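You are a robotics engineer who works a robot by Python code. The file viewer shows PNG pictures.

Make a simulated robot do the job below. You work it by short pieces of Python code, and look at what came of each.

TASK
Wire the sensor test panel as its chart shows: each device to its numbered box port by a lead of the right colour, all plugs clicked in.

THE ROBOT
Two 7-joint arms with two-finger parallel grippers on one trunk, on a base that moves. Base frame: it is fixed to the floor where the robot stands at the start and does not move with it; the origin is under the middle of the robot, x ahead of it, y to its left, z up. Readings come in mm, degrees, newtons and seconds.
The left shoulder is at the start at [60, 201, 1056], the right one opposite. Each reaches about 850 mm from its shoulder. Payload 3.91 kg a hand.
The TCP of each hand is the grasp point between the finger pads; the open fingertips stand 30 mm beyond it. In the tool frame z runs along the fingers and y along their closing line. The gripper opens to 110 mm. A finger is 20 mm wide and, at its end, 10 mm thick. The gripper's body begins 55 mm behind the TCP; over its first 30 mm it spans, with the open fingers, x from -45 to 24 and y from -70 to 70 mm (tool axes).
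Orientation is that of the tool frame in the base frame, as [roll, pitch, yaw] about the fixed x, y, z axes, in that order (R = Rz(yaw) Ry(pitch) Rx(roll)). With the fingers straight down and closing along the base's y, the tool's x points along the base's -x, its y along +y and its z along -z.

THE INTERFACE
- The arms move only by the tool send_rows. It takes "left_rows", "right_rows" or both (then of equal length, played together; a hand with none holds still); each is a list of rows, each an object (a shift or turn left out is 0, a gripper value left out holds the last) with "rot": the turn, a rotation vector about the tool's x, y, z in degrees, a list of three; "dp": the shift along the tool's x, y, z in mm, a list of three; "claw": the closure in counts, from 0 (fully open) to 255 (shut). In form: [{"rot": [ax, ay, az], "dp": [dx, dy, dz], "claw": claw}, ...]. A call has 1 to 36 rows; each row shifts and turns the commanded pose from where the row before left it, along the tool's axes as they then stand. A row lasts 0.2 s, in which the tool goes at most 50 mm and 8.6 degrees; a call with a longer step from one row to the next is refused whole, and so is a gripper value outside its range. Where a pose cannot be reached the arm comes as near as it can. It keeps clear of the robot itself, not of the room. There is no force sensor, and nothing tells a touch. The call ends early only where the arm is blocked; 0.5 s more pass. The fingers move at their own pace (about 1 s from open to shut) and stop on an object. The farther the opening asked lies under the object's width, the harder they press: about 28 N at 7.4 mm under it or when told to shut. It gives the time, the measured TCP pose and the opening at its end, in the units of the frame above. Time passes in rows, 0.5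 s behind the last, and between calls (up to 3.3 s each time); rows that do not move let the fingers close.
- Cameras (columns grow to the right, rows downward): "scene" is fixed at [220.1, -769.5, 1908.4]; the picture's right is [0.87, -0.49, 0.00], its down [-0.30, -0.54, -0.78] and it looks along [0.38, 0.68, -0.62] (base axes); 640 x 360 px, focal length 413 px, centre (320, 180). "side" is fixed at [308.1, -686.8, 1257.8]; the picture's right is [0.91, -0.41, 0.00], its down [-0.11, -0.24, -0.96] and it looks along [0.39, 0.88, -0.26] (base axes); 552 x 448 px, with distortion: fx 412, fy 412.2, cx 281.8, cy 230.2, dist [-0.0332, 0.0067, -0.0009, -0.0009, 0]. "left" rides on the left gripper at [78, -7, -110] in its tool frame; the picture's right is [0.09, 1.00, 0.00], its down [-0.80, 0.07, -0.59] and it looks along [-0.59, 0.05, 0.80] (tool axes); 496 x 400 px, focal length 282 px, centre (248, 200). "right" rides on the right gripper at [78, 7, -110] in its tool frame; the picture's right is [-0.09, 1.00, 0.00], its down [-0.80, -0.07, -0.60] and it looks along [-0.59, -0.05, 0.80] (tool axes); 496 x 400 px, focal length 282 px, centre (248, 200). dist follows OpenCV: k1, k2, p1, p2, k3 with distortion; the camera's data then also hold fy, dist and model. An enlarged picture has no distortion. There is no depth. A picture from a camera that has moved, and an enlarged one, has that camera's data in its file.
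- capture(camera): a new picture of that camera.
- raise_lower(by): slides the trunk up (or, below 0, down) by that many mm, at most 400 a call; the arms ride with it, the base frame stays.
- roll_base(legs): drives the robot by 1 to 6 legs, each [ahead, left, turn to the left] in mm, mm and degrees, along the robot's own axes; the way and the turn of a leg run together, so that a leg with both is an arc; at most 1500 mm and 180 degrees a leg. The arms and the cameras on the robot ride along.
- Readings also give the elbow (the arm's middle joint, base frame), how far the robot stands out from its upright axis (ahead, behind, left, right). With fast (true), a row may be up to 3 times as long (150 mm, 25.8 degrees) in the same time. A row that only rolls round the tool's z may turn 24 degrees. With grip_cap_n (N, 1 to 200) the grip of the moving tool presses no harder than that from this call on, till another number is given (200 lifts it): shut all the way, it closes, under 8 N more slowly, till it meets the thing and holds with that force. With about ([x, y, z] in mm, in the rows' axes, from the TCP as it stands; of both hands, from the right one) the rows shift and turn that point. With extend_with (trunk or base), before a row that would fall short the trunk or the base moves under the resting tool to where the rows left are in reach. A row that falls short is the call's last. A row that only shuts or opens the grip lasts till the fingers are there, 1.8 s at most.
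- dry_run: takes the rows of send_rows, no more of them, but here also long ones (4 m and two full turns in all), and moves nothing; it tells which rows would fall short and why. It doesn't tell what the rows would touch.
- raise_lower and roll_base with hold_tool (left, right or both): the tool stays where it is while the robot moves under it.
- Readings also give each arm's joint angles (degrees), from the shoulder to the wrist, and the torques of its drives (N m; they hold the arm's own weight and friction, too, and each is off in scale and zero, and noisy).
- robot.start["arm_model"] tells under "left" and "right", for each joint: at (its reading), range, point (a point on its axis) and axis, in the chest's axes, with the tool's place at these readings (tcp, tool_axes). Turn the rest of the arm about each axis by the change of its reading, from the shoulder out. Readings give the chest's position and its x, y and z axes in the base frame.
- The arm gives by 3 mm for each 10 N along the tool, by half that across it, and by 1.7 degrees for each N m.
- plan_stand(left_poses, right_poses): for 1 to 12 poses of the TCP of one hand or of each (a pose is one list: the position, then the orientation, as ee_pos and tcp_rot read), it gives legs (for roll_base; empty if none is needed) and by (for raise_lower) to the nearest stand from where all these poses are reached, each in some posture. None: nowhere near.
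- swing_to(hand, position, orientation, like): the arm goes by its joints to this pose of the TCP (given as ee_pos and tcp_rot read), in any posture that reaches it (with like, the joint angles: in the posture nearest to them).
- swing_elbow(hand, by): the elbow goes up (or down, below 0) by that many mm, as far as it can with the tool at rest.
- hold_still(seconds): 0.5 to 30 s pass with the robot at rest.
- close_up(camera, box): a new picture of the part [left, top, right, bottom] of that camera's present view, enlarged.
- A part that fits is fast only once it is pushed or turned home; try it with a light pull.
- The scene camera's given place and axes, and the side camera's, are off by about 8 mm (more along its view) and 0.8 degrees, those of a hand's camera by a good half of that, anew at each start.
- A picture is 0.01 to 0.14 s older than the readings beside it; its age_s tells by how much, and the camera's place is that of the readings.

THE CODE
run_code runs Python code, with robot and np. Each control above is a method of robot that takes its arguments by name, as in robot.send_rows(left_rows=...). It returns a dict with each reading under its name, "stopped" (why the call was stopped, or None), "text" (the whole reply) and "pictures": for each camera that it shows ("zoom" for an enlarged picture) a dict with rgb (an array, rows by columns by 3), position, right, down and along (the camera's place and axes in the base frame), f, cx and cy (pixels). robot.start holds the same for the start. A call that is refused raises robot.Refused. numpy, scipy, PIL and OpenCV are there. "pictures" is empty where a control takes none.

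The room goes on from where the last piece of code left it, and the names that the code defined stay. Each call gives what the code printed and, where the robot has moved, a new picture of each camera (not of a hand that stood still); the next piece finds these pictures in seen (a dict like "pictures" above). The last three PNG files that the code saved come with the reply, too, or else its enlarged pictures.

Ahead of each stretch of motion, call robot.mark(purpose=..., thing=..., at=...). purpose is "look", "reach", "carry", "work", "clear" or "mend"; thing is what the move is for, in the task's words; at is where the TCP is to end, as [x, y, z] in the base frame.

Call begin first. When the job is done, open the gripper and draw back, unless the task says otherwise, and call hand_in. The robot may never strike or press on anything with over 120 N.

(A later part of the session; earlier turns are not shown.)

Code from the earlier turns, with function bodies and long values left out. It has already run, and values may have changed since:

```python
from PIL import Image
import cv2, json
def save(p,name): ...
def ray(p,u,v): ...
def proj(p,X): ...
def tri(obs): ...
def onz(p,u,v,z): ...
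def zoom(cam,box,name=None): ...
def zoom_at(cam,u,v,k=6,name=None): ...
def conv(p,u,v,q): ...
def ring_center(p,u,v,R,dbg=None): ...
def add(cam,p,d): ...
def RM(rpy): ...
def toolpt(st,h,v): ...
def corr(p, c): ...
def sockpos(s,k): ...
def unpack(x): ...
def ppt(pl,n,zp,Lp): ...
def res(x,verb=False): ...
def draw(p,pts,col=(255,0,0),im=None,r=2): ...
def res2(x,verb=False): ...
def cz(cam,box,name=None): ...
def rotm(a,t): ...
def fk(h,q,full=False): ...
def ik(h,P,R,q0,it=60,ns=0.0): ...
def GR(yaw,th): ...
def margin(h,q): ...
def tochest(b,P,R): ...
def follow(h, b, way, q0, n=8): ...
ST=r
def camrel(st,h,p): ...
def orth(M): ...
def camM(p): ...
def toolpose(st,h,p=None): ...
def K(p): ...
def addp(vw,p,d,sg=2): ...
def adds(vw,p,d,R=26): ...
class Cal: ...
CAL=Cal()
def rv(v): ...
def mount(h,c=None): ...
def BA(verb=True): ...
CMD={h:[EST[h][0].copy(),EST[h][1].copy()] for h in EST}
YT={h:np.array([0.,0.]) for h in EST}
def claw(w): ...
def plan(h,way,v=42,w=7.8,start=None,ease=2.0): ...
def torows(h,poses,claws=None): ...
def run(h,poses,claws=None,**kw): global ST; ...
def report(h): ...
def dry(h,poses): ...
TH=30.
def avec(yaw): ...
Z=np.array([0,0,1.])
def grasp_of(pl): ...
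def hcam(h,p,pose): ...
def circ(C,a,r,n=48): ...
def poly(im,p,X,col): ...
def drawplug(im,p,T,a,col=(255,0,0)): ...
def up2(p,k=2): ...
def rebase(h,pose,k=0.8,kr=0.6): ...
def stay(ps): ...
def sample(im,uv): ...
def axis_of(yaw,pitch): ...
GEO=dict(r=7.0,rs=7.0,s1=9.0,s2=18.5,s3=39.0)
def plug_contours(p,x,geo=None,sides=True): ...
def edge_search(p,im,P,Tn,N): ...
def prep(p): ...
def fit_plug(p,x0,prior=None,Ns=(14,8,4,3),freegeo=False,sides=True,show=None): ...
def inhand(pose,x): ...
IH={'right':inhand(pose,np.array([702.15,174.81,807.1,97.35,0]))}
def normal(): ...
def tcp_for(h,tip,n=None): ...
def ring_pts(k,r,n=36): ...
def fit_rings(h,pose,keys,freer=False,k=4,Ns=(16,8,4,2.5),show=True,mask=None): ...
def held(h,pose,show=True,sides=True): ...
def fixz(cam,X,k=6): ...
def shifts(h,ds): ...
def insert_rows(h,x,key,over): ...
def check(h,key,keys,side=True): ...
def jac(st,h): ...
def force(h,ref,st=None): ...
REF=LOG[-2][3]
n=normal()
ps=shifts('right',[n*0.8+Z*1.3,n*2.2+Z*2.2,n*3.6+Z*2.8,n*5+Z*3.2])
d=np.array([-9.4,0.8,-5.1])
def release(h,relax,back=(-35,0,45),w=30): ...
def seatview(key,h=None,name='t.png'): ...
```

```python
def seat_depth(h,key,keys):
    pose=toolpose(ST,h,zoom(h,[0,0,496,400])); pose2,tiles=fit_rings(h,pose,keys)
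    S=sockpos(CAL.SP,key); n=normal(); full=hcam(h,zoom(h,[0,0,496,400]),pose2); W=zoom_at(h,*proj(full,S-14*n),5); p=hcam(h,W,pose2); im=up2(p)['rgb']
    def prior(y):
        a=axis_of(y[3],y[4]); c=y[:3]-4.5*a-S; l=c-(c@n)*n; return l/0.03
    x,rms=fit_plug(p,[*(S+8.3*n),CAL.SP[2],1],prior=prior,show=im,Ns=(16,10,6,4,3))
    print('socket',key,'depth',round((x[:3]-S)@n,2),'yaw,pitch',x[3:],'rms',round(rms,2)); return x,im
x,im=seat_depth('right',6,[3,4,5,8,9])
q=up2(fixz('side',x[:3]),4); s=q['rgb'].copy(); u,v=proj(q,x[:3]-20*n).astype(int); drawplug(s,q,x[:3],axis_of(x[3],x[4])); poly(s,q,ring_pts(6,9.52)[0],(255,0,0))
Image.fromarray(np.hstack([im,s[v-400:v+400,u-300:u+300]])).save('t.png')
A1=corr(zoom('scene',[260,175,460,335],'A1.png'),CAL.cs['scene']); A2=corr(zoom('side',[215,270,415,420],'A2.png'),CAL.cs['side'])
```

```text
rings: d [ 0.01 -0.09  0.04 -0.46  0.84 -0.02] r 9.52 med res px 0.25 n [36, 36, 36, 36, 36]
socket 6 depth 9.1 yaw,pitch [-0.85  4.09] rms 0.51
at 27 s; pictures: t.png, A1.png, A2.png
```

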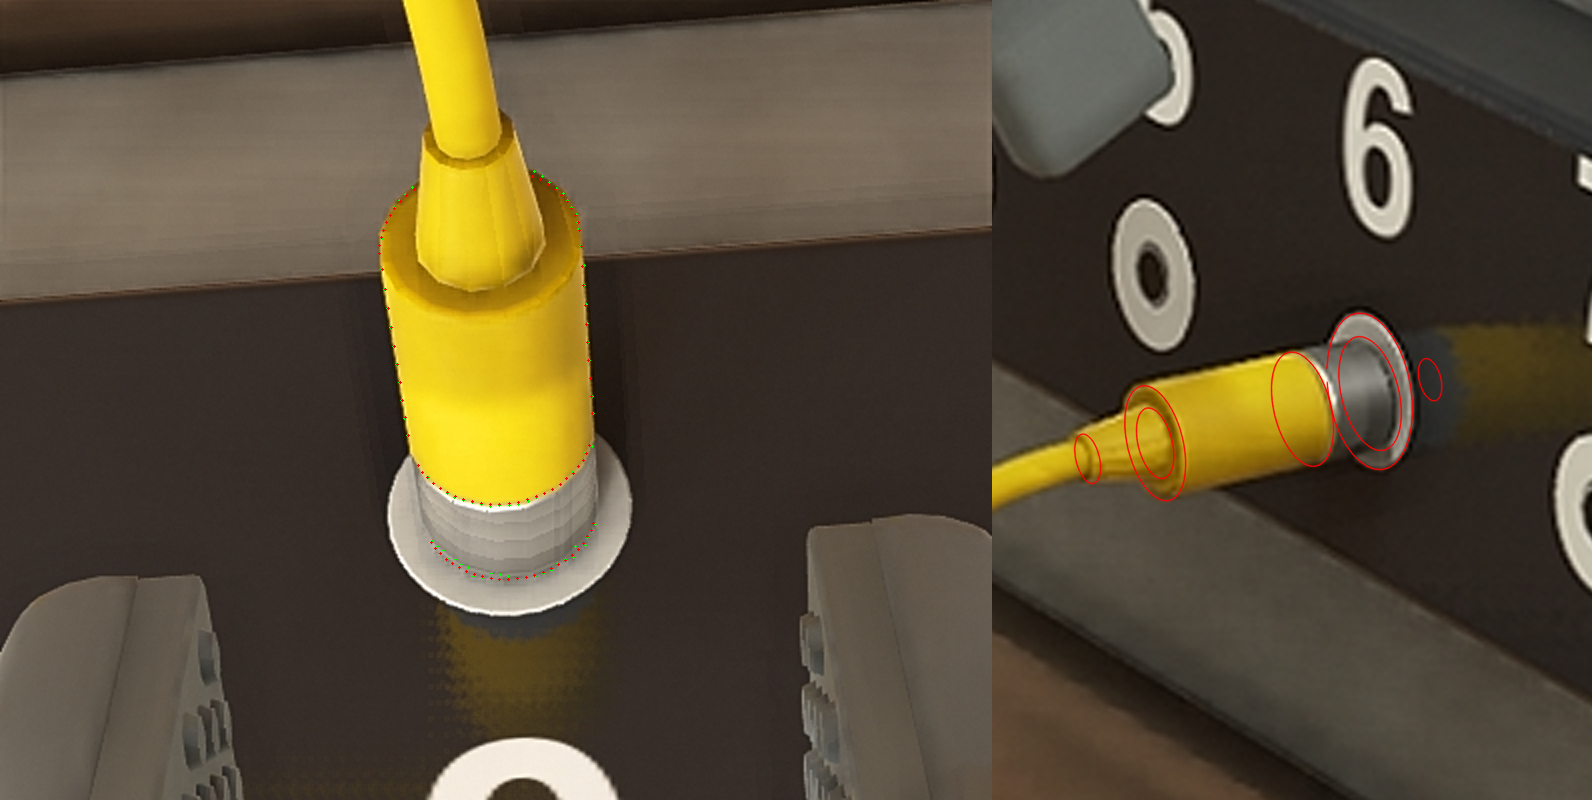

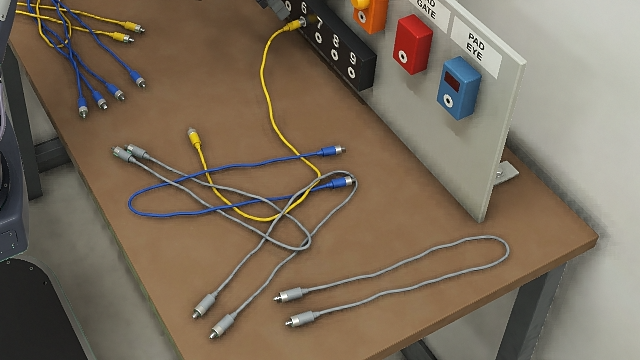

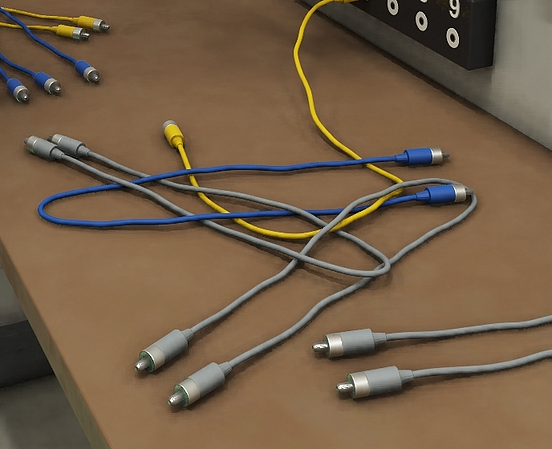

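```python
def loc(p,tip,tail):
    T=onz(p,tip[0]+.5,tip[1]+.5,CAL.ZP);E=onz(p,tail[0]+.5,tail[1]+.5,CAL.ZP); a=(T-E); L=np.linalg.norm(a); a/=L; M=(T+E)/2+a*24.15
    print('loc',M[:2],round(np.degrees(np.arctan2(a[1],a[0])),1),'len',round(L,1)); return np.array([M[0],M[1],np.degrees(np.arctan2(a[1],a[0]))])
def cz(cam,box,name=None): return corr(zoom(cam,box,name),CAL.cs[cam])
loc(A1,(345,149),(315,153)); pl=loc(A2,(450,157),(396,158))
pl=(loc(A1,(345,149),(315,153))+pl)/2
UPZ=23.6; AX=38.8
g=grasp_of(pl); h='right'
rebase(h,toolpose(ST,h),0.5,0.5)
c=CMD[h][0]
ps=plan(h,[((c+g)/2+[-15,0,50],pl[2]/2,TH),(g+45*Z,pl[2],TH)],v=38,ease=2.5); print(len(ps),dry(h,ps))
robot.mark(purpose='reach',thing='first blue lead, plug for port 7',at=[float(a) for a in g])
r=run(h,ps,[claw(32)]*len(ps))
def look_plug(h,pl,k=4,Ns=(30,18,10,5,3),free=False):
    W0=zoom(h,[0,0,496,400]); pose=toolpose(ST,h,W0); full=hcam(h,W0,pose); T=np.array([pl[0],pl[1],CAL.ZP])
    W=zoom_at(h,*proj(full,T-25*avec(pl[2])),k); p=hcam(h,W,pose); im=up2(p)['rgb']; drawplug(im,up2(p),T,avec(pl[2]),(0,255,255))
    x,rms=fit_plug(p,[*T,pl[2],0],prior=lambda y:[(y[2]-CAL.ZP)/0.05,y[4]/0.05],show=im,Ns=Ns)
    x2,rms2=fit_plug(p,x,Ns=(4,3))
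    print('plug',x,round(rms,2),'free',x2,round(rms2,2),'was',pl); Image.fromarray(im).save('t.png')
    return pose,np.array([x[0],x[1],x[3]])
pose,pl2=look_plug(h,pl)
```

```text
loc [876.93  23.61] -18.8 len 49.2
loc [877.25  20.6 ] -22.4 len 46.7
loc [876.93  23.61] -18.8 len 49.2
10 every row is in reach
right t 29.9 cmd [840.77  35.74 875.7 ] [-20.58  30.  ] meas-cmd [ 2.28  0.17 -0.37] [-0.15 -0.05  0.  ] gap 31.9 
   q [-31.2, 60.6, -56.6, 92.7, 54.8, 18.6, -25.9] tq [-6.43, -13.88, -3.66, -4.34, -0.07, -0.42, 0.05] chest z 1056.1
plug [878.13  25.61 808.36 -14.78  -0.03] 0.46 free [877.03  25.97 808.8  -14.99  -1.54] 0.26 was [877.09  22.1  -20.58]
at 30 s; pictures: scene, right, side, t.png
```

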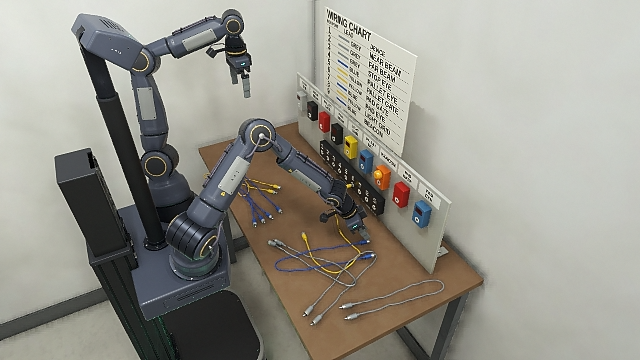

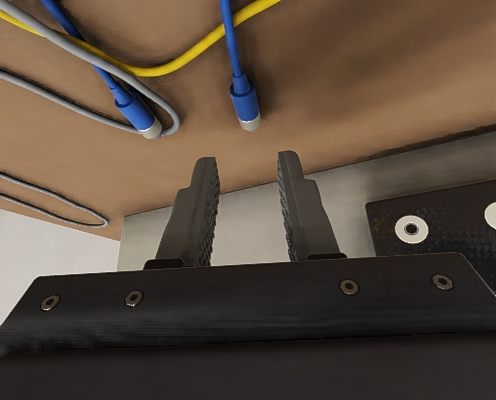

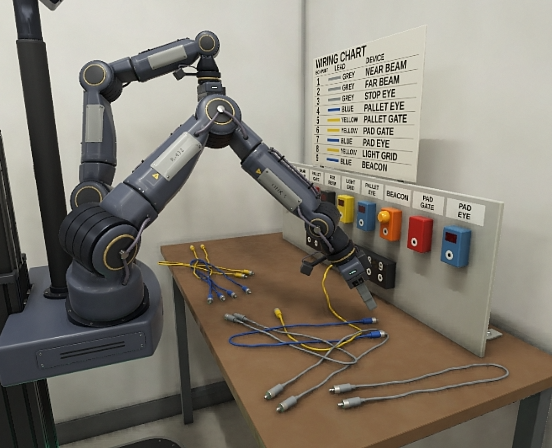

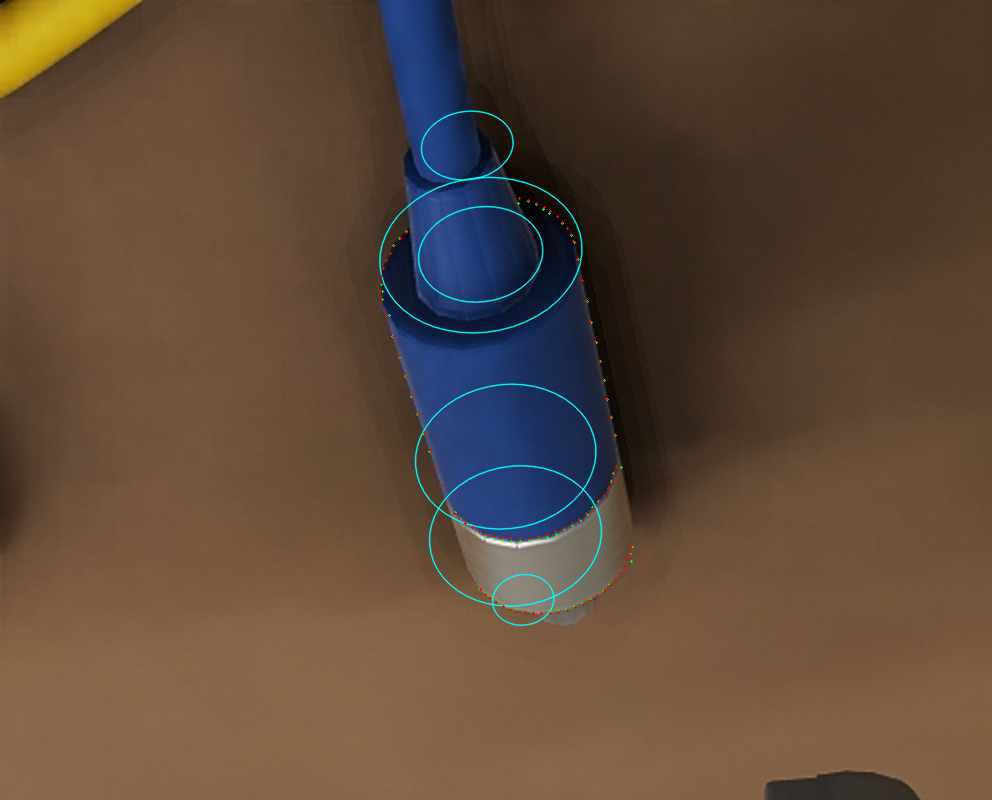

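```python
def pick(h,pose,pl,dz=0.0,th=None,ax=None,k=0.6):
    rebase(h,pose,k,0.5); th=TH if th is None else th
    yaw=pl[2]+360*round((YT[h][0]-pl[2])/360)
    g=np.array([pl[0],pl[1],CAL.ZP])-(AX if ax is None else ax)*avec(pl[2])+(UPZ+dz)*Z
    ps=plan(h,[(g+[0,0,14],yaw,th),(g,yaw,th)],v=18,w=5); ps+=[ps[-1]]
    r=run(h,ps,[None]*(len(ps)-1)+[255])
    IH[h]=inhand((g,GR(yaw,th)),np.array([pl[0],pl[1],CAL.ZP,pl[2],0]))
    W0=zoom(h,[0,0,496,400]); pose=toolpose(ST,h,W0); x,rms,im=held(h,pose); ih=inhand(pose,x)
    print('held',x,round(rms,2),ih,'planned',IH[h]); Image.fromarray(im).save('held.png')
    ok=11.5<ST[h+'_finger_gap']<14.5 and np.linalg.norm(ih[0]-IH[h][0])<5 and rms<0.9
    if ok: IH[h]=ih
    return ok
def carry(h,key,via,v=32,w=7,thing='',dist=14,go=True):
    S=sockpos(CAL.SP,key); n=normal(); P,yw,tl=tcp_for(h,S-dist*n+0.3*Z)
    way=[(np.array(p,float),y,t) for p,y,t in via]+[(P-28*n+[0,0,2],yw+np.clip((via[-1][1]-yw)*0.1,-4,4),tl),(P,yw,tl)]
    ps=plan(h,way,v=v,w=w,ease=3); t=dry(h,ps); print(len(ps),t)
    if not t.startswith('every') or not go: return ps
    robot.mark(purpose='carry',thing=thing,at=[float(a) for a in P]); run(h,ps); return ps
def aim(h,key,keys):
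    W0=zoom(h,[0,0,496,400]); pose=toolpose(ST,h,W0); pose2,tiles=fit_rings(h,pose,keys)
    x,rms,im=held(h,pose2); S=sockpos(CAL.SP,key); n=normal(); d=x[:3]-S
    print('tip depth',round(d@n,2),'lat',d-(d@n)*n,'yaw,pitch',x[3:],'rms',round(rms,2),'\n  inhand',inhand(pose2,x)[0],'was',IH[h][0],'pose-cmd',pose2[0]-CMD[h][0])
    t=np.hstack(tiles); t=cv2.resize(t,(992,int(t.shape[0]*992/t.shape[1]))) if t.shape[1]>992 else np.pad(t,((0,0),(0,992-t.shape[1]),(0,0)))
    out=np.vstack([im,t]); q=up2(fixz('side',x[:3]),3); s=q['rgb'].copy(); u,v=proj(q,x[:3]-10*n).astype(int); drawplug(s,q,x[:3],axis_of(x[3],x[4])); poly(s,q,ring_pts(key,9.52)[0],(255,0,0))
    s=s[v-300:v+300,u-300:u+300]; out=np.hstack([out,np.pad(s,((0,out.shape[0]-s.shape[0]),(0,0),(0,0)))])
    Image.fromarray(out).save('t.png'); return pose2,x
ok=pick(h,pose,pl2,dz=0.4)
if ok:
    c=CMD[h][0]
    carry(h,7,[(c+[2,8,35],YT[h][0],TH),([850,150,905],-5,TH)],thing='first blue lead, plug to port 7')
    pose2,x=aim(h,7,[4,5,8,9])
```

```text
right t 31.9 cmd [840.62  35.5  831.1 ] [-14.78  30.  ] meas-cmd [-0.62 -0.37  0.71] [ 0.17  0.01 -0.04] gap 12.8 
   q [-20.2, 58.2, -41.7, 93.2, 55.9, 8.8, -39.0] tq [-6.49, -14.33, -1.73, -3.79, 0.03, -0.37, 0.02] chest z 1055.9
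held [877.25  24.92 808.15 -15.51  -1.08] 0.49 (array([-21.47,  -0.25,  38.83]), array([-0.86, -0.01,  0.52])) planned (array([-21.6 ,   0.  ,  40.18]), array([-0.87,  0.  ,  0.5 ]))
11 every row is in reach
right t 34.4 cmd [890.2  209.74 897.77] [ 0.12 31.05] meas-cmd [-0.99  2.02 -1.59] [ 0.05  0.16 -0.27] gap 12.8 
   q [-42.9, 68.7, -55.7, 80.5, 51.4, 26.8, -22.4] tq [-5.94, -16.83, -3.17, -4.55, 0.13, -0.65, 0.0] chest z 1056.2
rings: d [-0.04 -0.03  0.05 -0.58 -0.24  0.25] r 9.52 med res px 0.24 n [31, 36, 36, 36]
tip depth -16.11 lat [ 0.01  1.38 -1.23] yaw,pitch [-0.62 -0.68] rms 0.44 
  inhand [-21.07  -0.15  38.55] was [-21.47  -0.25  38.83] pose-cmd [-1.55  1.43 -1.46]
at 34 s; pictures: scene, right, side, held.png, t.png
```

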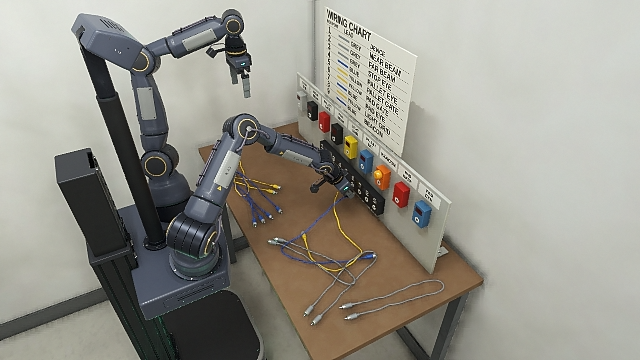

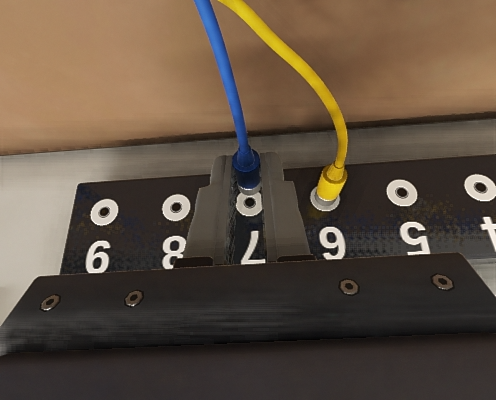

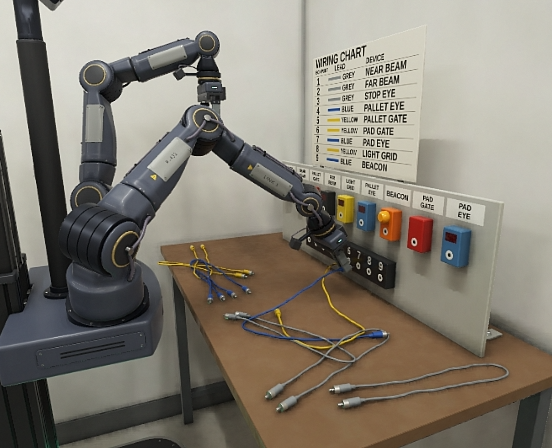

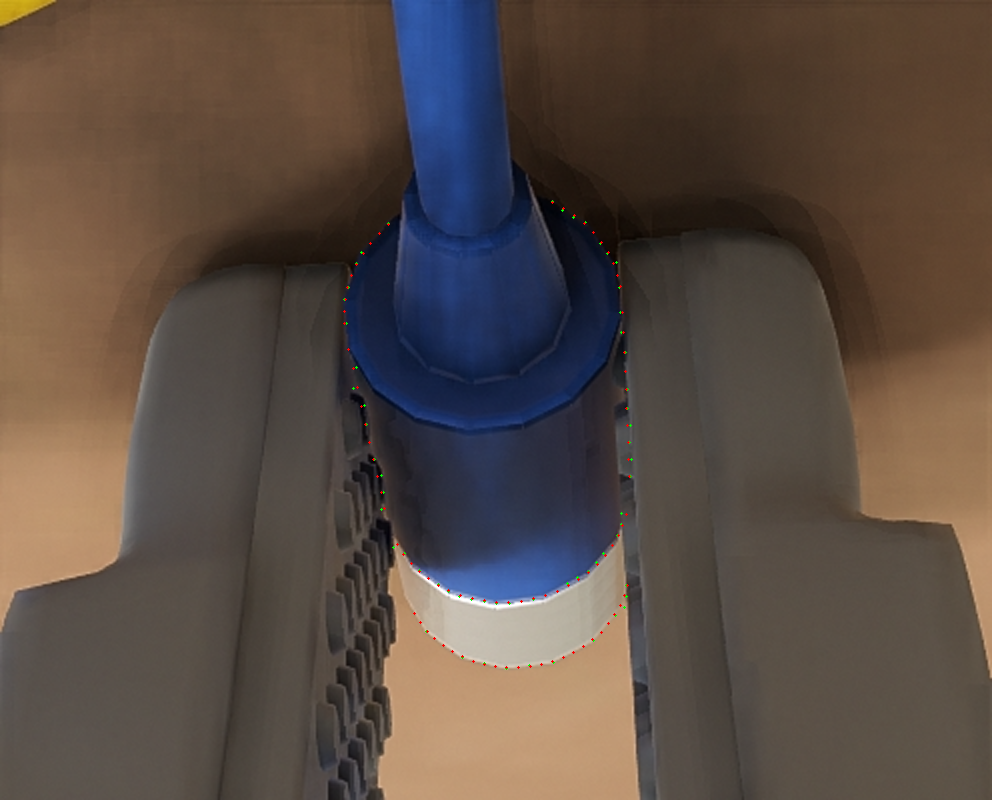

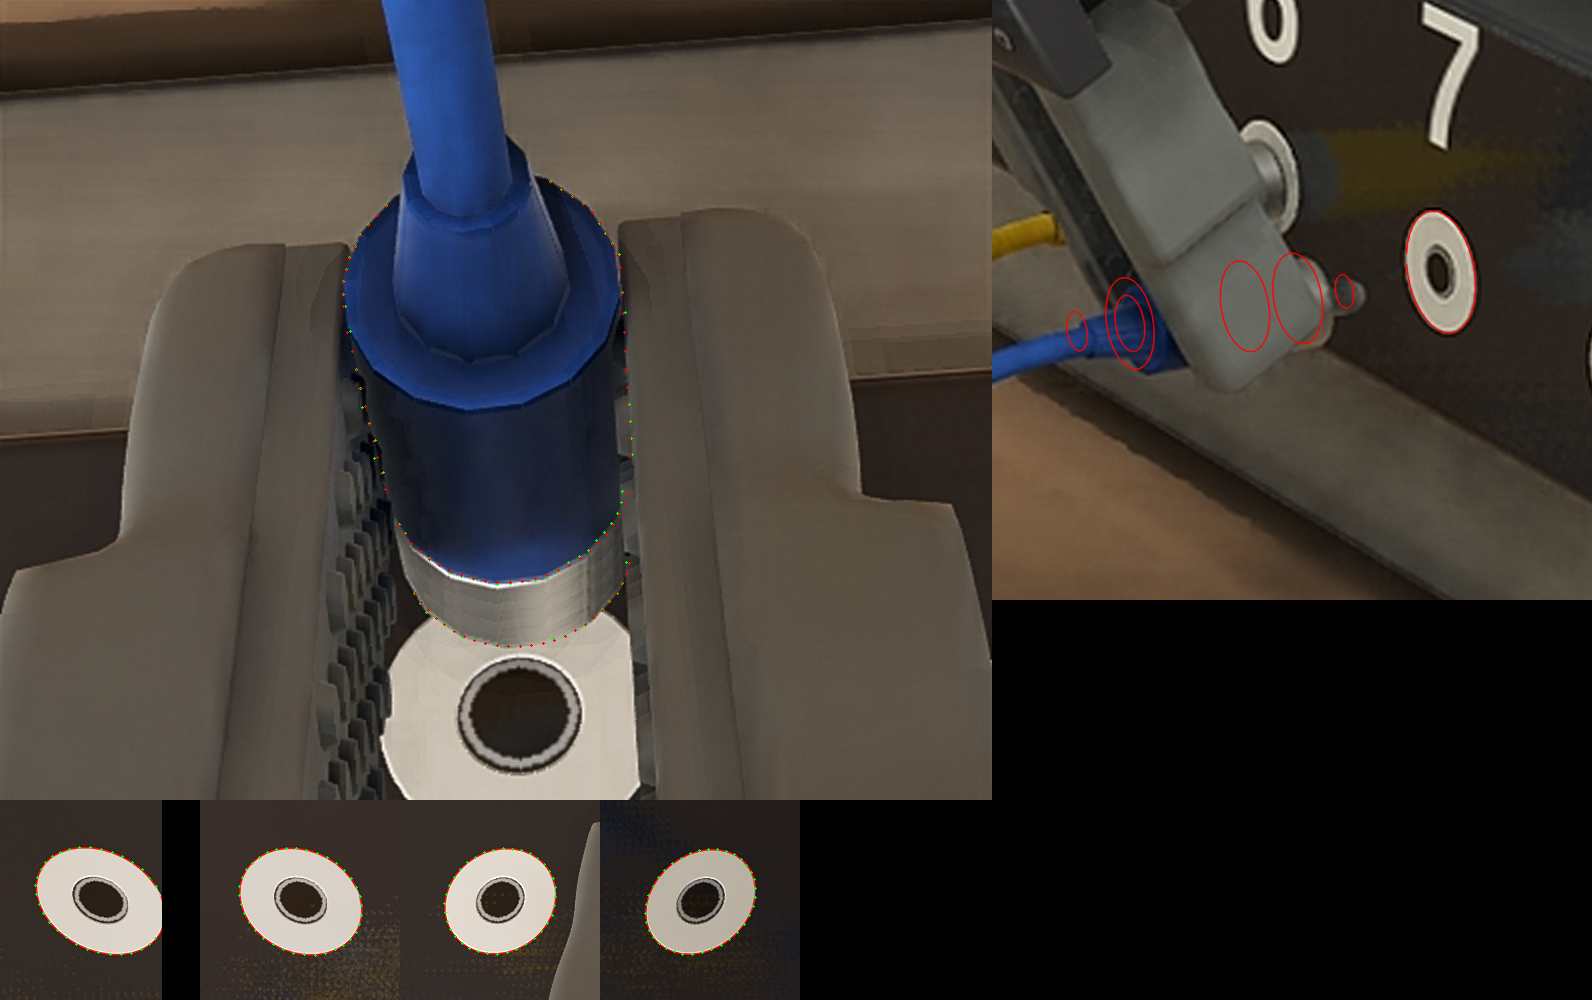

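```python
GEO.update(r=6.96,rs=6.86,s1=8.8,s3=38.8)
pose2,x=aim(h,7,[4,5,8,9]); Image.open('t.png').save('t2.png')
def press(h,key,pose2,x,over=7.5,kz=0.47,thing='',dz=0.0):
    global REF
    REF=dict((k,v) for k,v in ST.items() if k!='pictures')
    IH[h]=inhand(pose2,x); rebase(h,pose2,1.0,0.0)
    n=normal(); S=sockpos(CAL.SP,key)+dz*Z; d=S-x[:3]; ax=d@n; lat=d-ax*n; tot=ax+9.0+over
    st=[ax*0.3,ax*0.6,ax*0.85]; st+=list(np.linspace(st[-1],tot,int(np.ceil((tot-st[-1])/3.3))+1)[1:])
    zs=[kz*over*np.clip((s-ax-6.0)/(3.0+over),0,1) for s in st]
    ps=shifts(h,[lat*min(1,(i+1)/2)+n*s+Z*z for i,(s,z) in enumerate(zip(st,zs))])
    robot.mark(purpose='work',thing=thing,at=[float(a) for a in CMD[h][0]+lat+n*(ax+9)])
    run(h,ps); print('force',force(h,REF))
press(h,7,pose2,x,thing='press the blue plug home in port 7')
pose2,x=check(h,7,[4,5,8,9])
```

```text
rings: d [-0.04 -0.02  0.05 -0.58 -0.24  0.25] r 9.52 med res px 0.25 n [31, 36, 36, 36]
tip depth -14.49 lat [ 0.01  1.31 -2.04] yaw,pitch [-0.64 -0.68] rms 0.4 
  inhand [-22.05  -0.24  40.08] was [-21.47  -0.25  38.83] pose-cmd [-1.55  1.43 -1.46]
right t 36.5 cmd [919.62 209.53 901.88] [ 0.12 31.05] meas-cmd [-6.27 -0.01 -2.27] [-0.04  1.42 -0.25] gap 12.8 
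   q [-40.0, 71.7, -57.6, 72.2, 49.3, 32.8, -18.3] tq [-5.35, -20.8, -6.51, -11.41, 0.67, -4.14, 0.02] chest z 1056.2
force (array([16.21, -0.39,  3.78]), 19.0)
rings: d [ 0.07 -0.03  0.05 -0.84  0.34  0.  ] r 9.52 med res px 0.23 n [7, 36, 36, 36]
tip depth 22.61 (seated 8.8) lat [-0.   -0.12  0.49] yaw,pitch [ 0.73 17.92] rms 0.68 
  inhand [-34.76  -0.49  46.81] was [-22.05  -0.24  40.08] pose-cmd [-7.73  0.06 -2.57]
at 36 s; pictures: scene, right, side, t2.png, t.png
```

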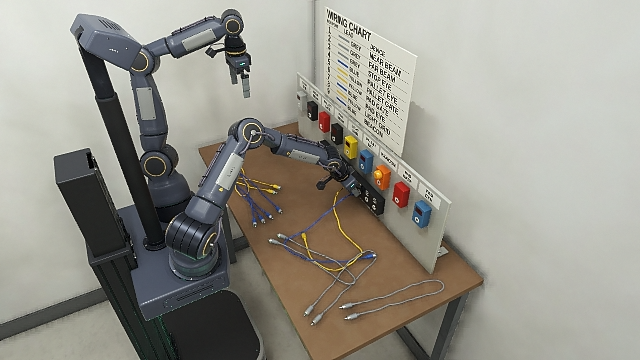

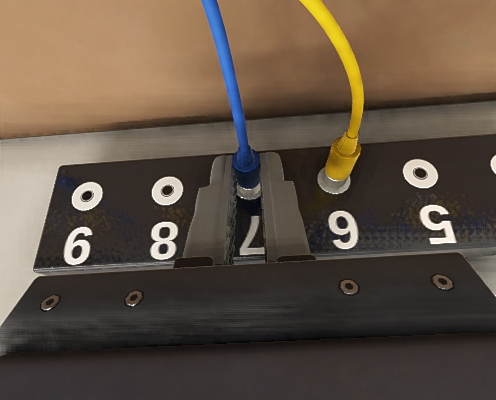

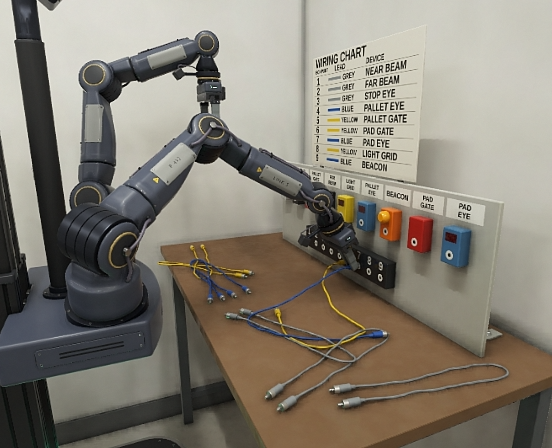

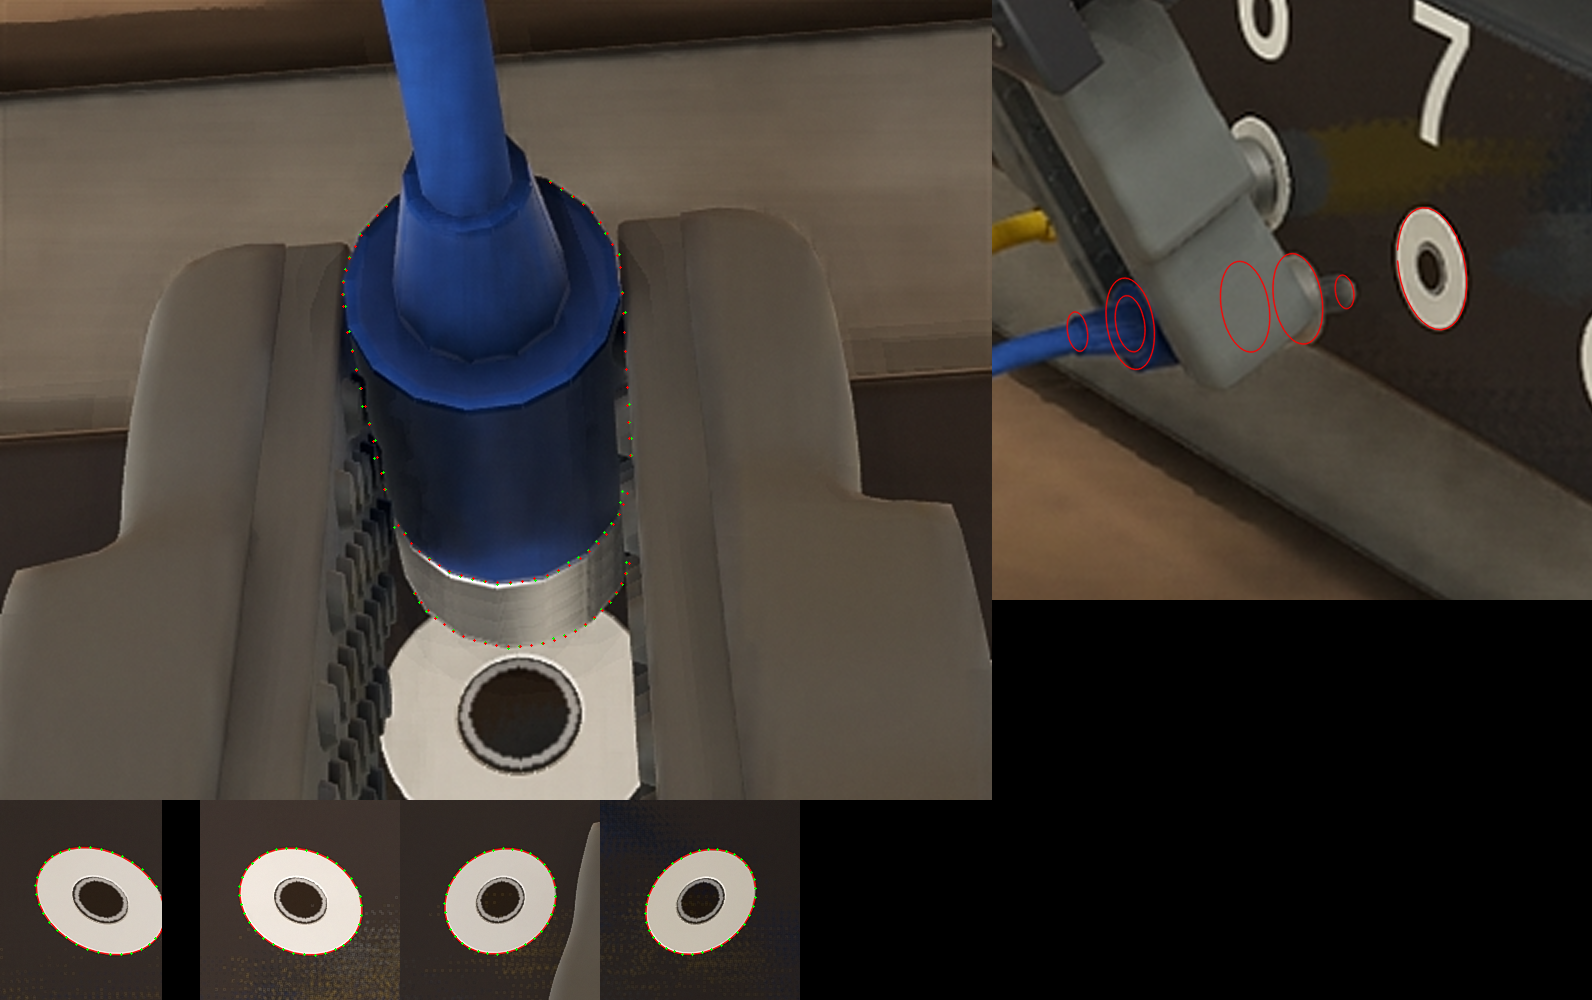

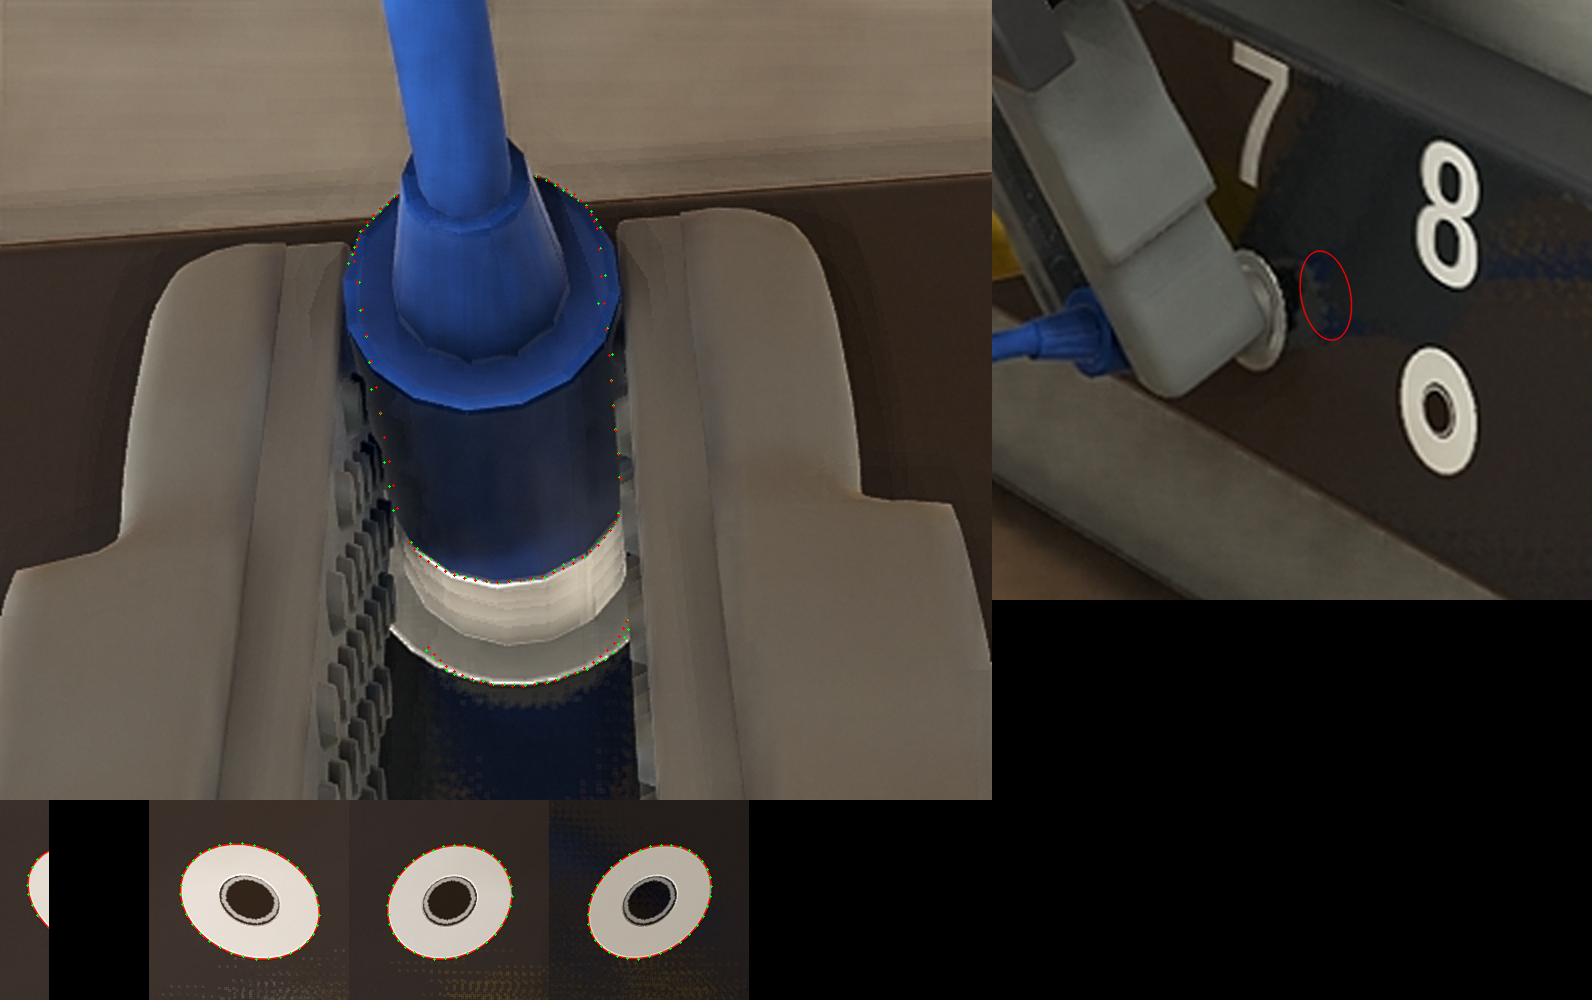

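```python
def held(h,pose,Ns=(20,12,8,4,3),sides=True):
    t,a=IH[h]; T=pose[0]+pose[1]@t; A=pose[1]@a
    full=hcam(h,zoom(h,[0,0,496,400]),pose); uv=proj(full,T-27*A); W=zoom_at(h,*uv,5); p=hcam(h,W,pose)
    x0=[*T,np.degrees(np.arctan2(A[1],A[0])),np.degrees(np.arcsin(A[2]))]; im=up2(p)['rgb']
    x,rms=fit_plug(p,x0,show=im,Ns=Ns,sides=sides)
    return x,rms,im
def check(h,key,keys,name='t.png'):
    pose=toolpose(ST,h,zoom(h,[0,0,496,400])); pose2,tiles=fit_rings(h,pose,keys)
    x,rms,im=held(h,pose2,Ns=(9,6,4,3)); S=sockpos(CAL.SP,key); n=normal(); a=axis_of(x[3],x[4]); d=x[:3]-6*a-S
    cam=pose2[0]+pose2[1]@mount(h)[0]; u=(x[:3]-6*a)-cam; dep=(d-u*d[2]/u[2])@n+6
    print('depth if centred',round(dep,2),'| raw',round((x[:3]-S)@n,2),'lat',d-(d@n)*n,'yaw,pitch',x[3:],'rms',round(rms,2),'\n  inhand',inhand(pose2,x)[0],'was',IH[h][0],'pose-cmd',pose2[0]-CMD[h][0],'force',force(h,REF))
    q=up2(fixz('side',S),3); s=q['rgb'].copy(); u,v=proj(q,S-10*n).astype(int)
    s=s[v-200:v+200,u-200:u+200]; im=im[400:800,300:700]
    Image.fromarray(np.hstack([im,s])).save(name); return pose2,x,dep
def pull(h,pose2,amount=2.3):
    n=normal(); e=pose2[0]-CMD[h][0]
    tipv=np.array([-15,0,30.]); e=(pose2[0]+pose2[1]@tipv)-(CMD[h][0]+CMD[h][1]@tipv)
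    d=e-amount*n-0.4*amount*Z
    run(h,shifts(h,[d*0.4,d*0.78,d])); return amount*n+0.4*amount*Z
pose2,x,dep=check(h,7,[5,8,9],'t1.png')
relax=pull(h,pose2)
pose2,x,dep2=check(h,7,[5,8,9],'t2.png')
if dep2>8.0:
    robot.mark(purpose='clear',thing='blue plug in port 7',at=[float(a) for a in CMD[h][0]+[-35,0,45]])
    release(h,relax*0.8); x,im=seat_depth(h,7,[4,5,9]); 
    A1=cz('scene',[260,175,460,335],'A1.png'); A2=cz('side',[215,270,415,420],'A2.png')
```

```text
rings: d [ 0.07 -0.04  0.03 -0.84  0.36 -0.  ] r 9.52 med res px 0.23 n [36, 36, 36]
depth if centred 8.52 | raw 8.07 lat [0.   0.06 0.22] yaw,pitch [-0.53 -2.3 ] rms 0.3 
  inhand [-21.87  -0.17  40.08] was [-22.05  -0.24  40.08] pose-cmd [-7.73  0.08 -2.57] force (array([16.21, -0.39,  3.78]), 19.0)
right t 37.2 cmd [909.12 209.55 897.67] [ 0.12 31.05] meas-cmd [ 3.79 -0.16  1.12] [-0.03 -0.   -0.25] gap 12.8 
   q [-40.5, 70.8, -56.6, 74.5, 49.9, 29.6, -19.7] tq [-6.94, -16.52, -2.46, -3.92, 0.11, -0.03, -0.01] chest z 1056.9
rings: d [-0.03 -0.03  0.   -1.11  0.54 -0.06] r 9.52 med res px 0.23 n [36, 36, 36]
depth if centred 8.61 | raw 8.28 lat [0.   0.06 0.15] yaw,pitch [-0.51 -0.53] rms 0.39 
  inhand [-22.06  -0.15  40.17] was [-22.05  -0.24  40.08] pose-cmd [2.16 0.1  0.73] force (array([-3.46,  0.92,  0.72]), -3.1)
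right t 39.1 cmd [875.96 209.53 943.41] [ 0.12 31.05] meas-cmd [ 1.25  2.21 -0.56] [0.01 0.13 0.03] gap 30.6 
   q [-47.8, 64.5, -60.3, 82.8, 49.0, 31.3, -20.6] tq [-5.86, -15.02, -3.94, -5.03, -0.08, -0.42, 0.06] chest z 1054.2
rings: d [-0.01 -0.05  0.04 -0.72  0.87  0.49] r 9.52 med res px 0.23 n [36, 36, 36]
socket 7 depth 8.36 yaw,pitch [-0.21 -1.29] rms 0.31
at 39 s; pictures: scene, right, side, t2.png, A1.png, A2.png
```

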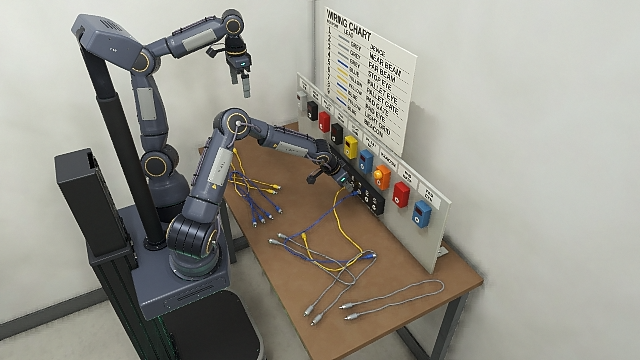

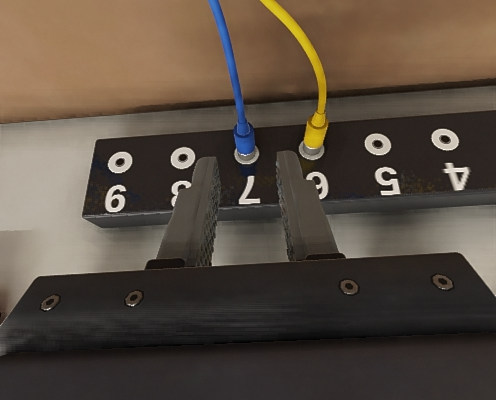

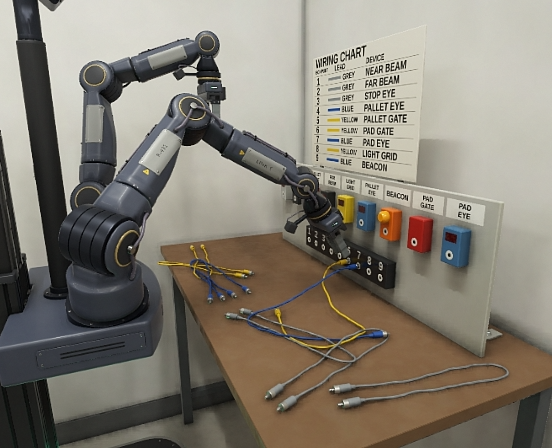

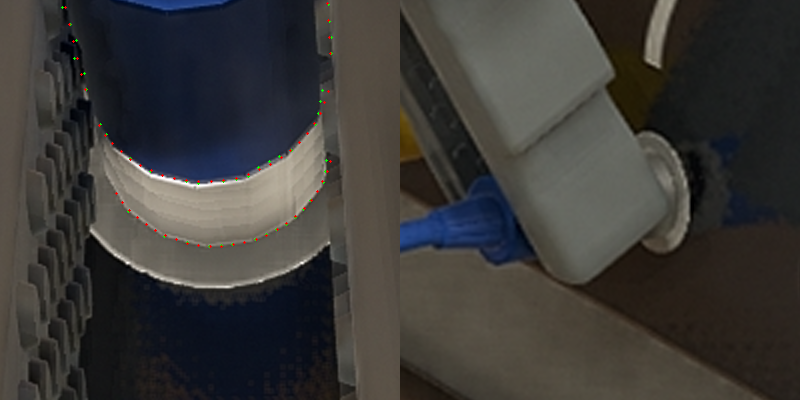

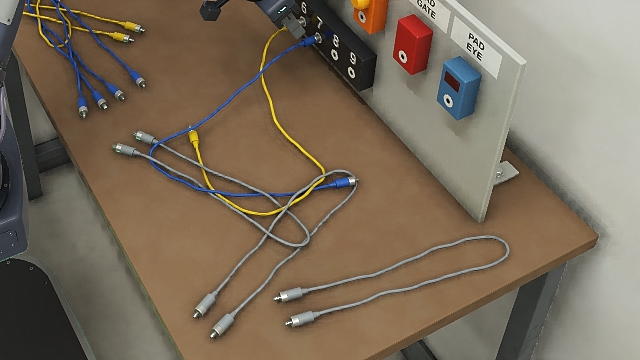

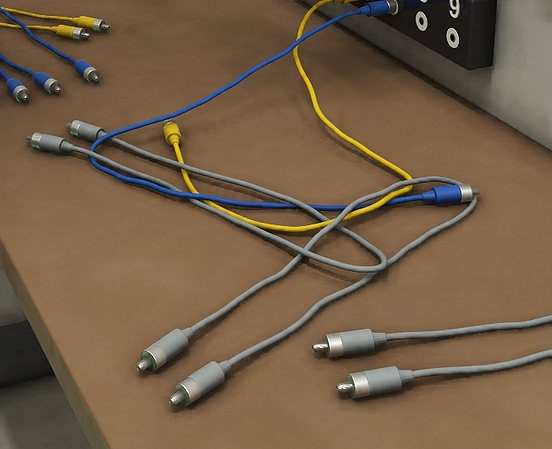

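```python
pl=loc(A1,(211,339),(236,310)); loc(A2,(171,402),(229,366)); print(CAL.PL['g2b'])
pl=CAL.PL['g2b'].copy(); h='right'
rebase(h,toolpose(ST,h),0.5,0.5)
g=grasp_of(pl); c=CMD[h][0]
for th in (30,38):
    ps=plan(h,[([740,60,1000],-65,30),(g+[15,10,110],-140,th),(g+45*Z,pl[2],th)],v=42,ease=2.5); print(len(ps),dry(h,ps))
    ps2=ps+plan(h,[(g,pl[2],th),([600,-150,950],-130,th),([700,0,1080],-70,th),([790,300,1050],-10,th),([860,509,905],0,th),([922,509,899],0,th)],start=ps[-1])
    print(th,dry(h,ps2))
```

```text
loc [ 535.07 -168.48] -156.2 len 54.5
loc [ 533.46 -166.79] -161.3 len 48.5
[ 532.91 -166.3  -161.03]
24 every row is in reach
30 right hand would fall short: row 36 (row 36: joint 4 at its end (1 is at the shoulder); short by 11.0 mm and 0.0 degrees; no clear posture reaches the last pose from here; it does with the base 100.0 mm ahead and 0.0 to the left; it does with the tool turned by [18.0, -21.0, 11.0] degrees about the base axes; with extend_with the robot looks for a place from which the rows are in reach)
24 every row is in reach
38 every row is in reach
at 39 s; pictures: scene, side
```

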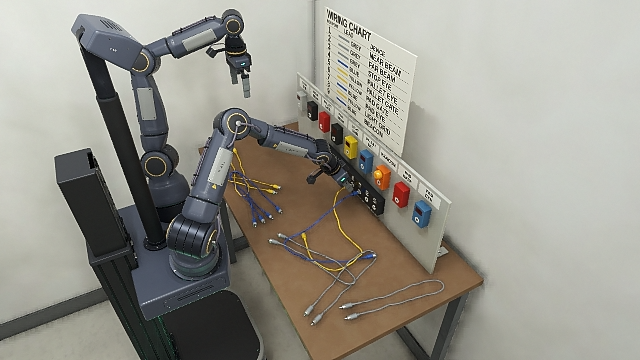

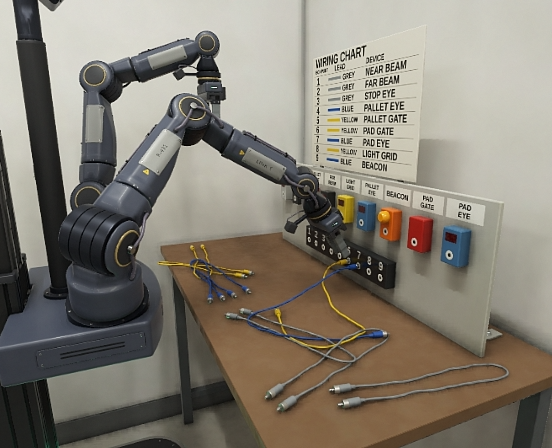

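```python
def upz(th): t=np.radians(th); return 30*np.cos(t)+10*np.sin(t)-7.3
def axo(th): t=np.radians(th); return 30*np.sin(t)+10*np.cos(t)+15.1
def grasp_of(pl,th=30): return np.array([pl[0],pl[1],CAL.ZP])-axo(th)*avec(pl[2])+upz(th)*Z
def pick(h,pose,pl,dz=0.0,th=None,dax=0,k=0.6,side=0):
    rebase(h,pose,k,0.5); th=YT[h][1] if th is None else th
    yaw=pl[2]+360*round((YT[h][0]-pl[2])/360)
    g=grasp_of(pl,th)+dz*Z-dax*avec(pl[2])
    IH[h]=inhand((g,GR(yaw,th)),np.array([pl[0],pl[1],CAL.ZP,pl[2],0])); g=g+side*avec(pl[2]+90)
    ps=plan(h,[(g+[0,0,16],yaw,th),(g,yaw,th)],v=18,w=5); ps+=[ps[-1]]
    r=run(h,ps,[None]*(len(ps)-1)+[255])
    W0=zoom(h,[0,0,496,400]); pose=toolpose(ST,h,W0); x,rms,im=held(h,pose); ih=inhand(pose,x)
    print('held',x,round(rms,2),ih,'planned',IH[h]); Image.fromarray(im[::2,::2]).save('held.png')
    ok=11.5<ST[h+'_finger_gap']<14.5 and np.linalg.norm(ih[0]-IH[h][0])<5 and rms<0.9 and np.degrees(np.arccos(ih[1]@IH[h][1]))<5
    if ok: IH[h]=ih
    return ok
def reach(h,pl,via,th=30,w=32,thing='',yaw=None,hgt=45,v=42,go=True):
    g=grasp_of(pl,th); yaw=pl[2] if yaw is None else yaw
    ps=plan(h,[(np.array(p,float),y,t) for p,y,t in via]+[(g+hgt*Z,yaw,th)],v=v,ease=2.5); t=dry(h,ps); print(len(ps),t)
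    if not t.startswith('every') or not go: return None
    robot.mark(purpose='reach',thing=thing,at=[float(a) for a in g]); run(h,ps,[claw(w)]*len(ps))
    return look_plug(h,pl)
g=grasp_of(pl,40)
pose,pl2=reach(h,pl,[([740,60,1000],-65,33),(g+[15,10,110],-140,40)],th=40,thing='first grey lead, plug for port 1')
```

```text
24 every row is in reach
right t 44.3 cmd [ 572.67 -152.63  874.21] [-161.03   40.  ] meas-cmd [ 2.65 -2.5   1.67] [ 0.03 -0.03  0.04] gap 31.9 
   q [-14.8, 90.5, -101.0, 91.1, 45.2, 80.2, 91.5] tq [-6.54, -14.16, -6.48, -0.6, -0.83, 0.07, -0.04] chest z 1053.1
plug [ 532.81 -168.19  807.09 -159.81   -0.02] 0.37 free [ 533.86 -167.84  807.45 -159.95   -1.09] 0.48 was [ 532.91 -166.3  -161.03]
at 44 s; pictures: scene, right, side, t.png
```

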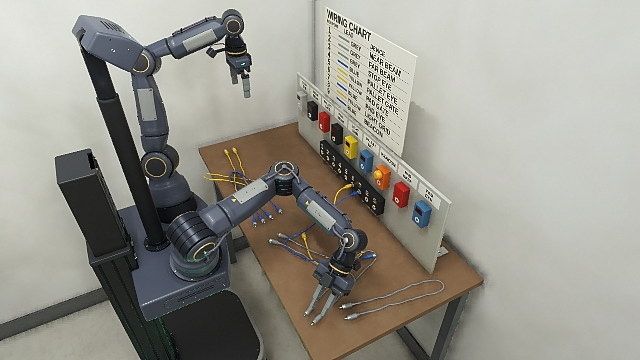

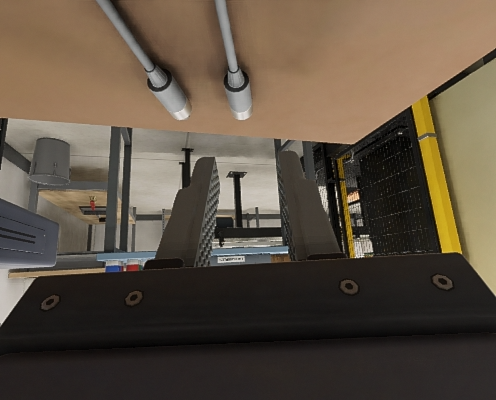

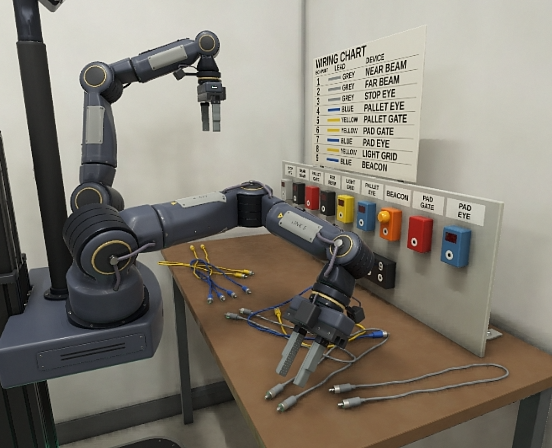

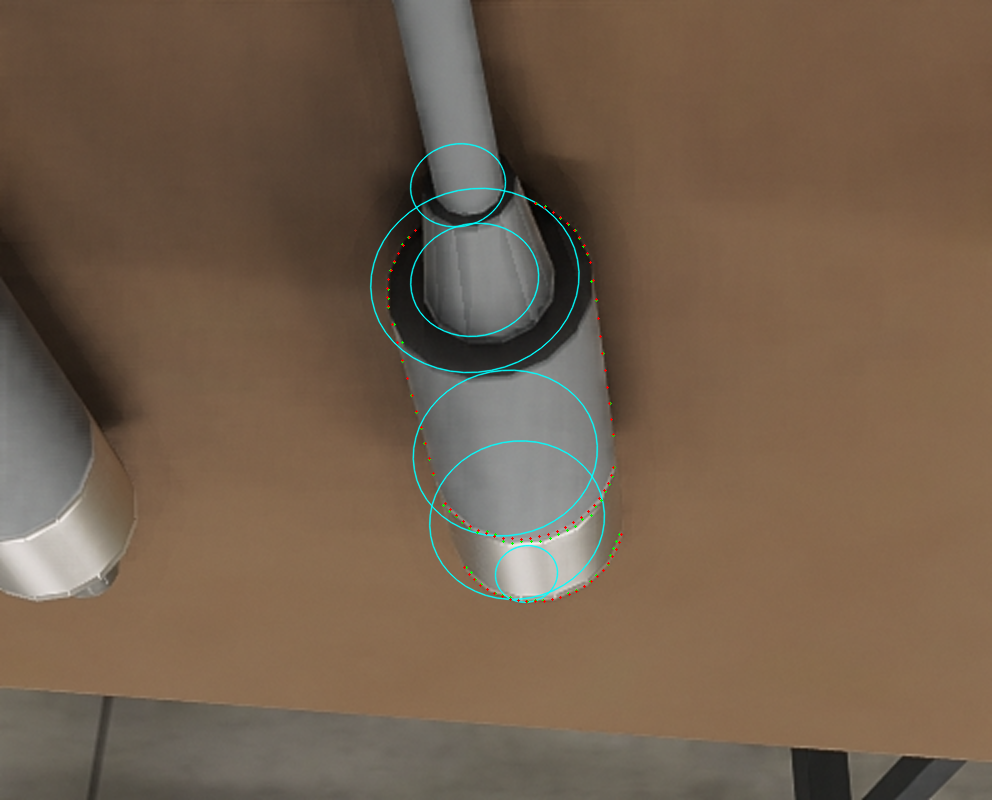

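```python
print(ST['right_elbow'])
ok=pick(h,pose,pl2)
if ok:
    c=CMD[h][0]; y0=YT[h][0]
    ps=carry(h,1,[(c+[2,0,40],y0+4,40),([620,-165,960],-115,40),([700,-30,1080],-65,40),([770,250,1070],-15,40),([830,470,950],0,40)],v=38,thing='first grey lead, plug to port 1')
    print(ST['right_elbow'])
    pose2,x=aim(h,1,[2,3,4])
```

```text
[623.6, 187.8, 1078.3]
right t 46.5 cmd [ 572.27 -153.68  829.21] [-159.81   40.  ] meas-cmd [ 0.28 -1.75  2.1 ] [-0.16  0.03  0.02] gap 12.8 
   q [-13.2, 95.2, -97.3, 91.2, 49.6, 76.0, 92.6] tq [-5.85, -13.81, -5.77, 0.26, -0.54, 0.21, 0.03] chest z 1056.1
held [ 532.31 -169.98  805.31 -159.77   -8.03] 0.48 (array([-16.17,   0.09,  46.71]), array([-0.67, -0.  ,  0.74])) planned (array([-18.  ,   0.  ,  43.96]), array([-0.77, -0.  ,  0.64]))
at 46 s; pictures: scene, right, side, held.png
```

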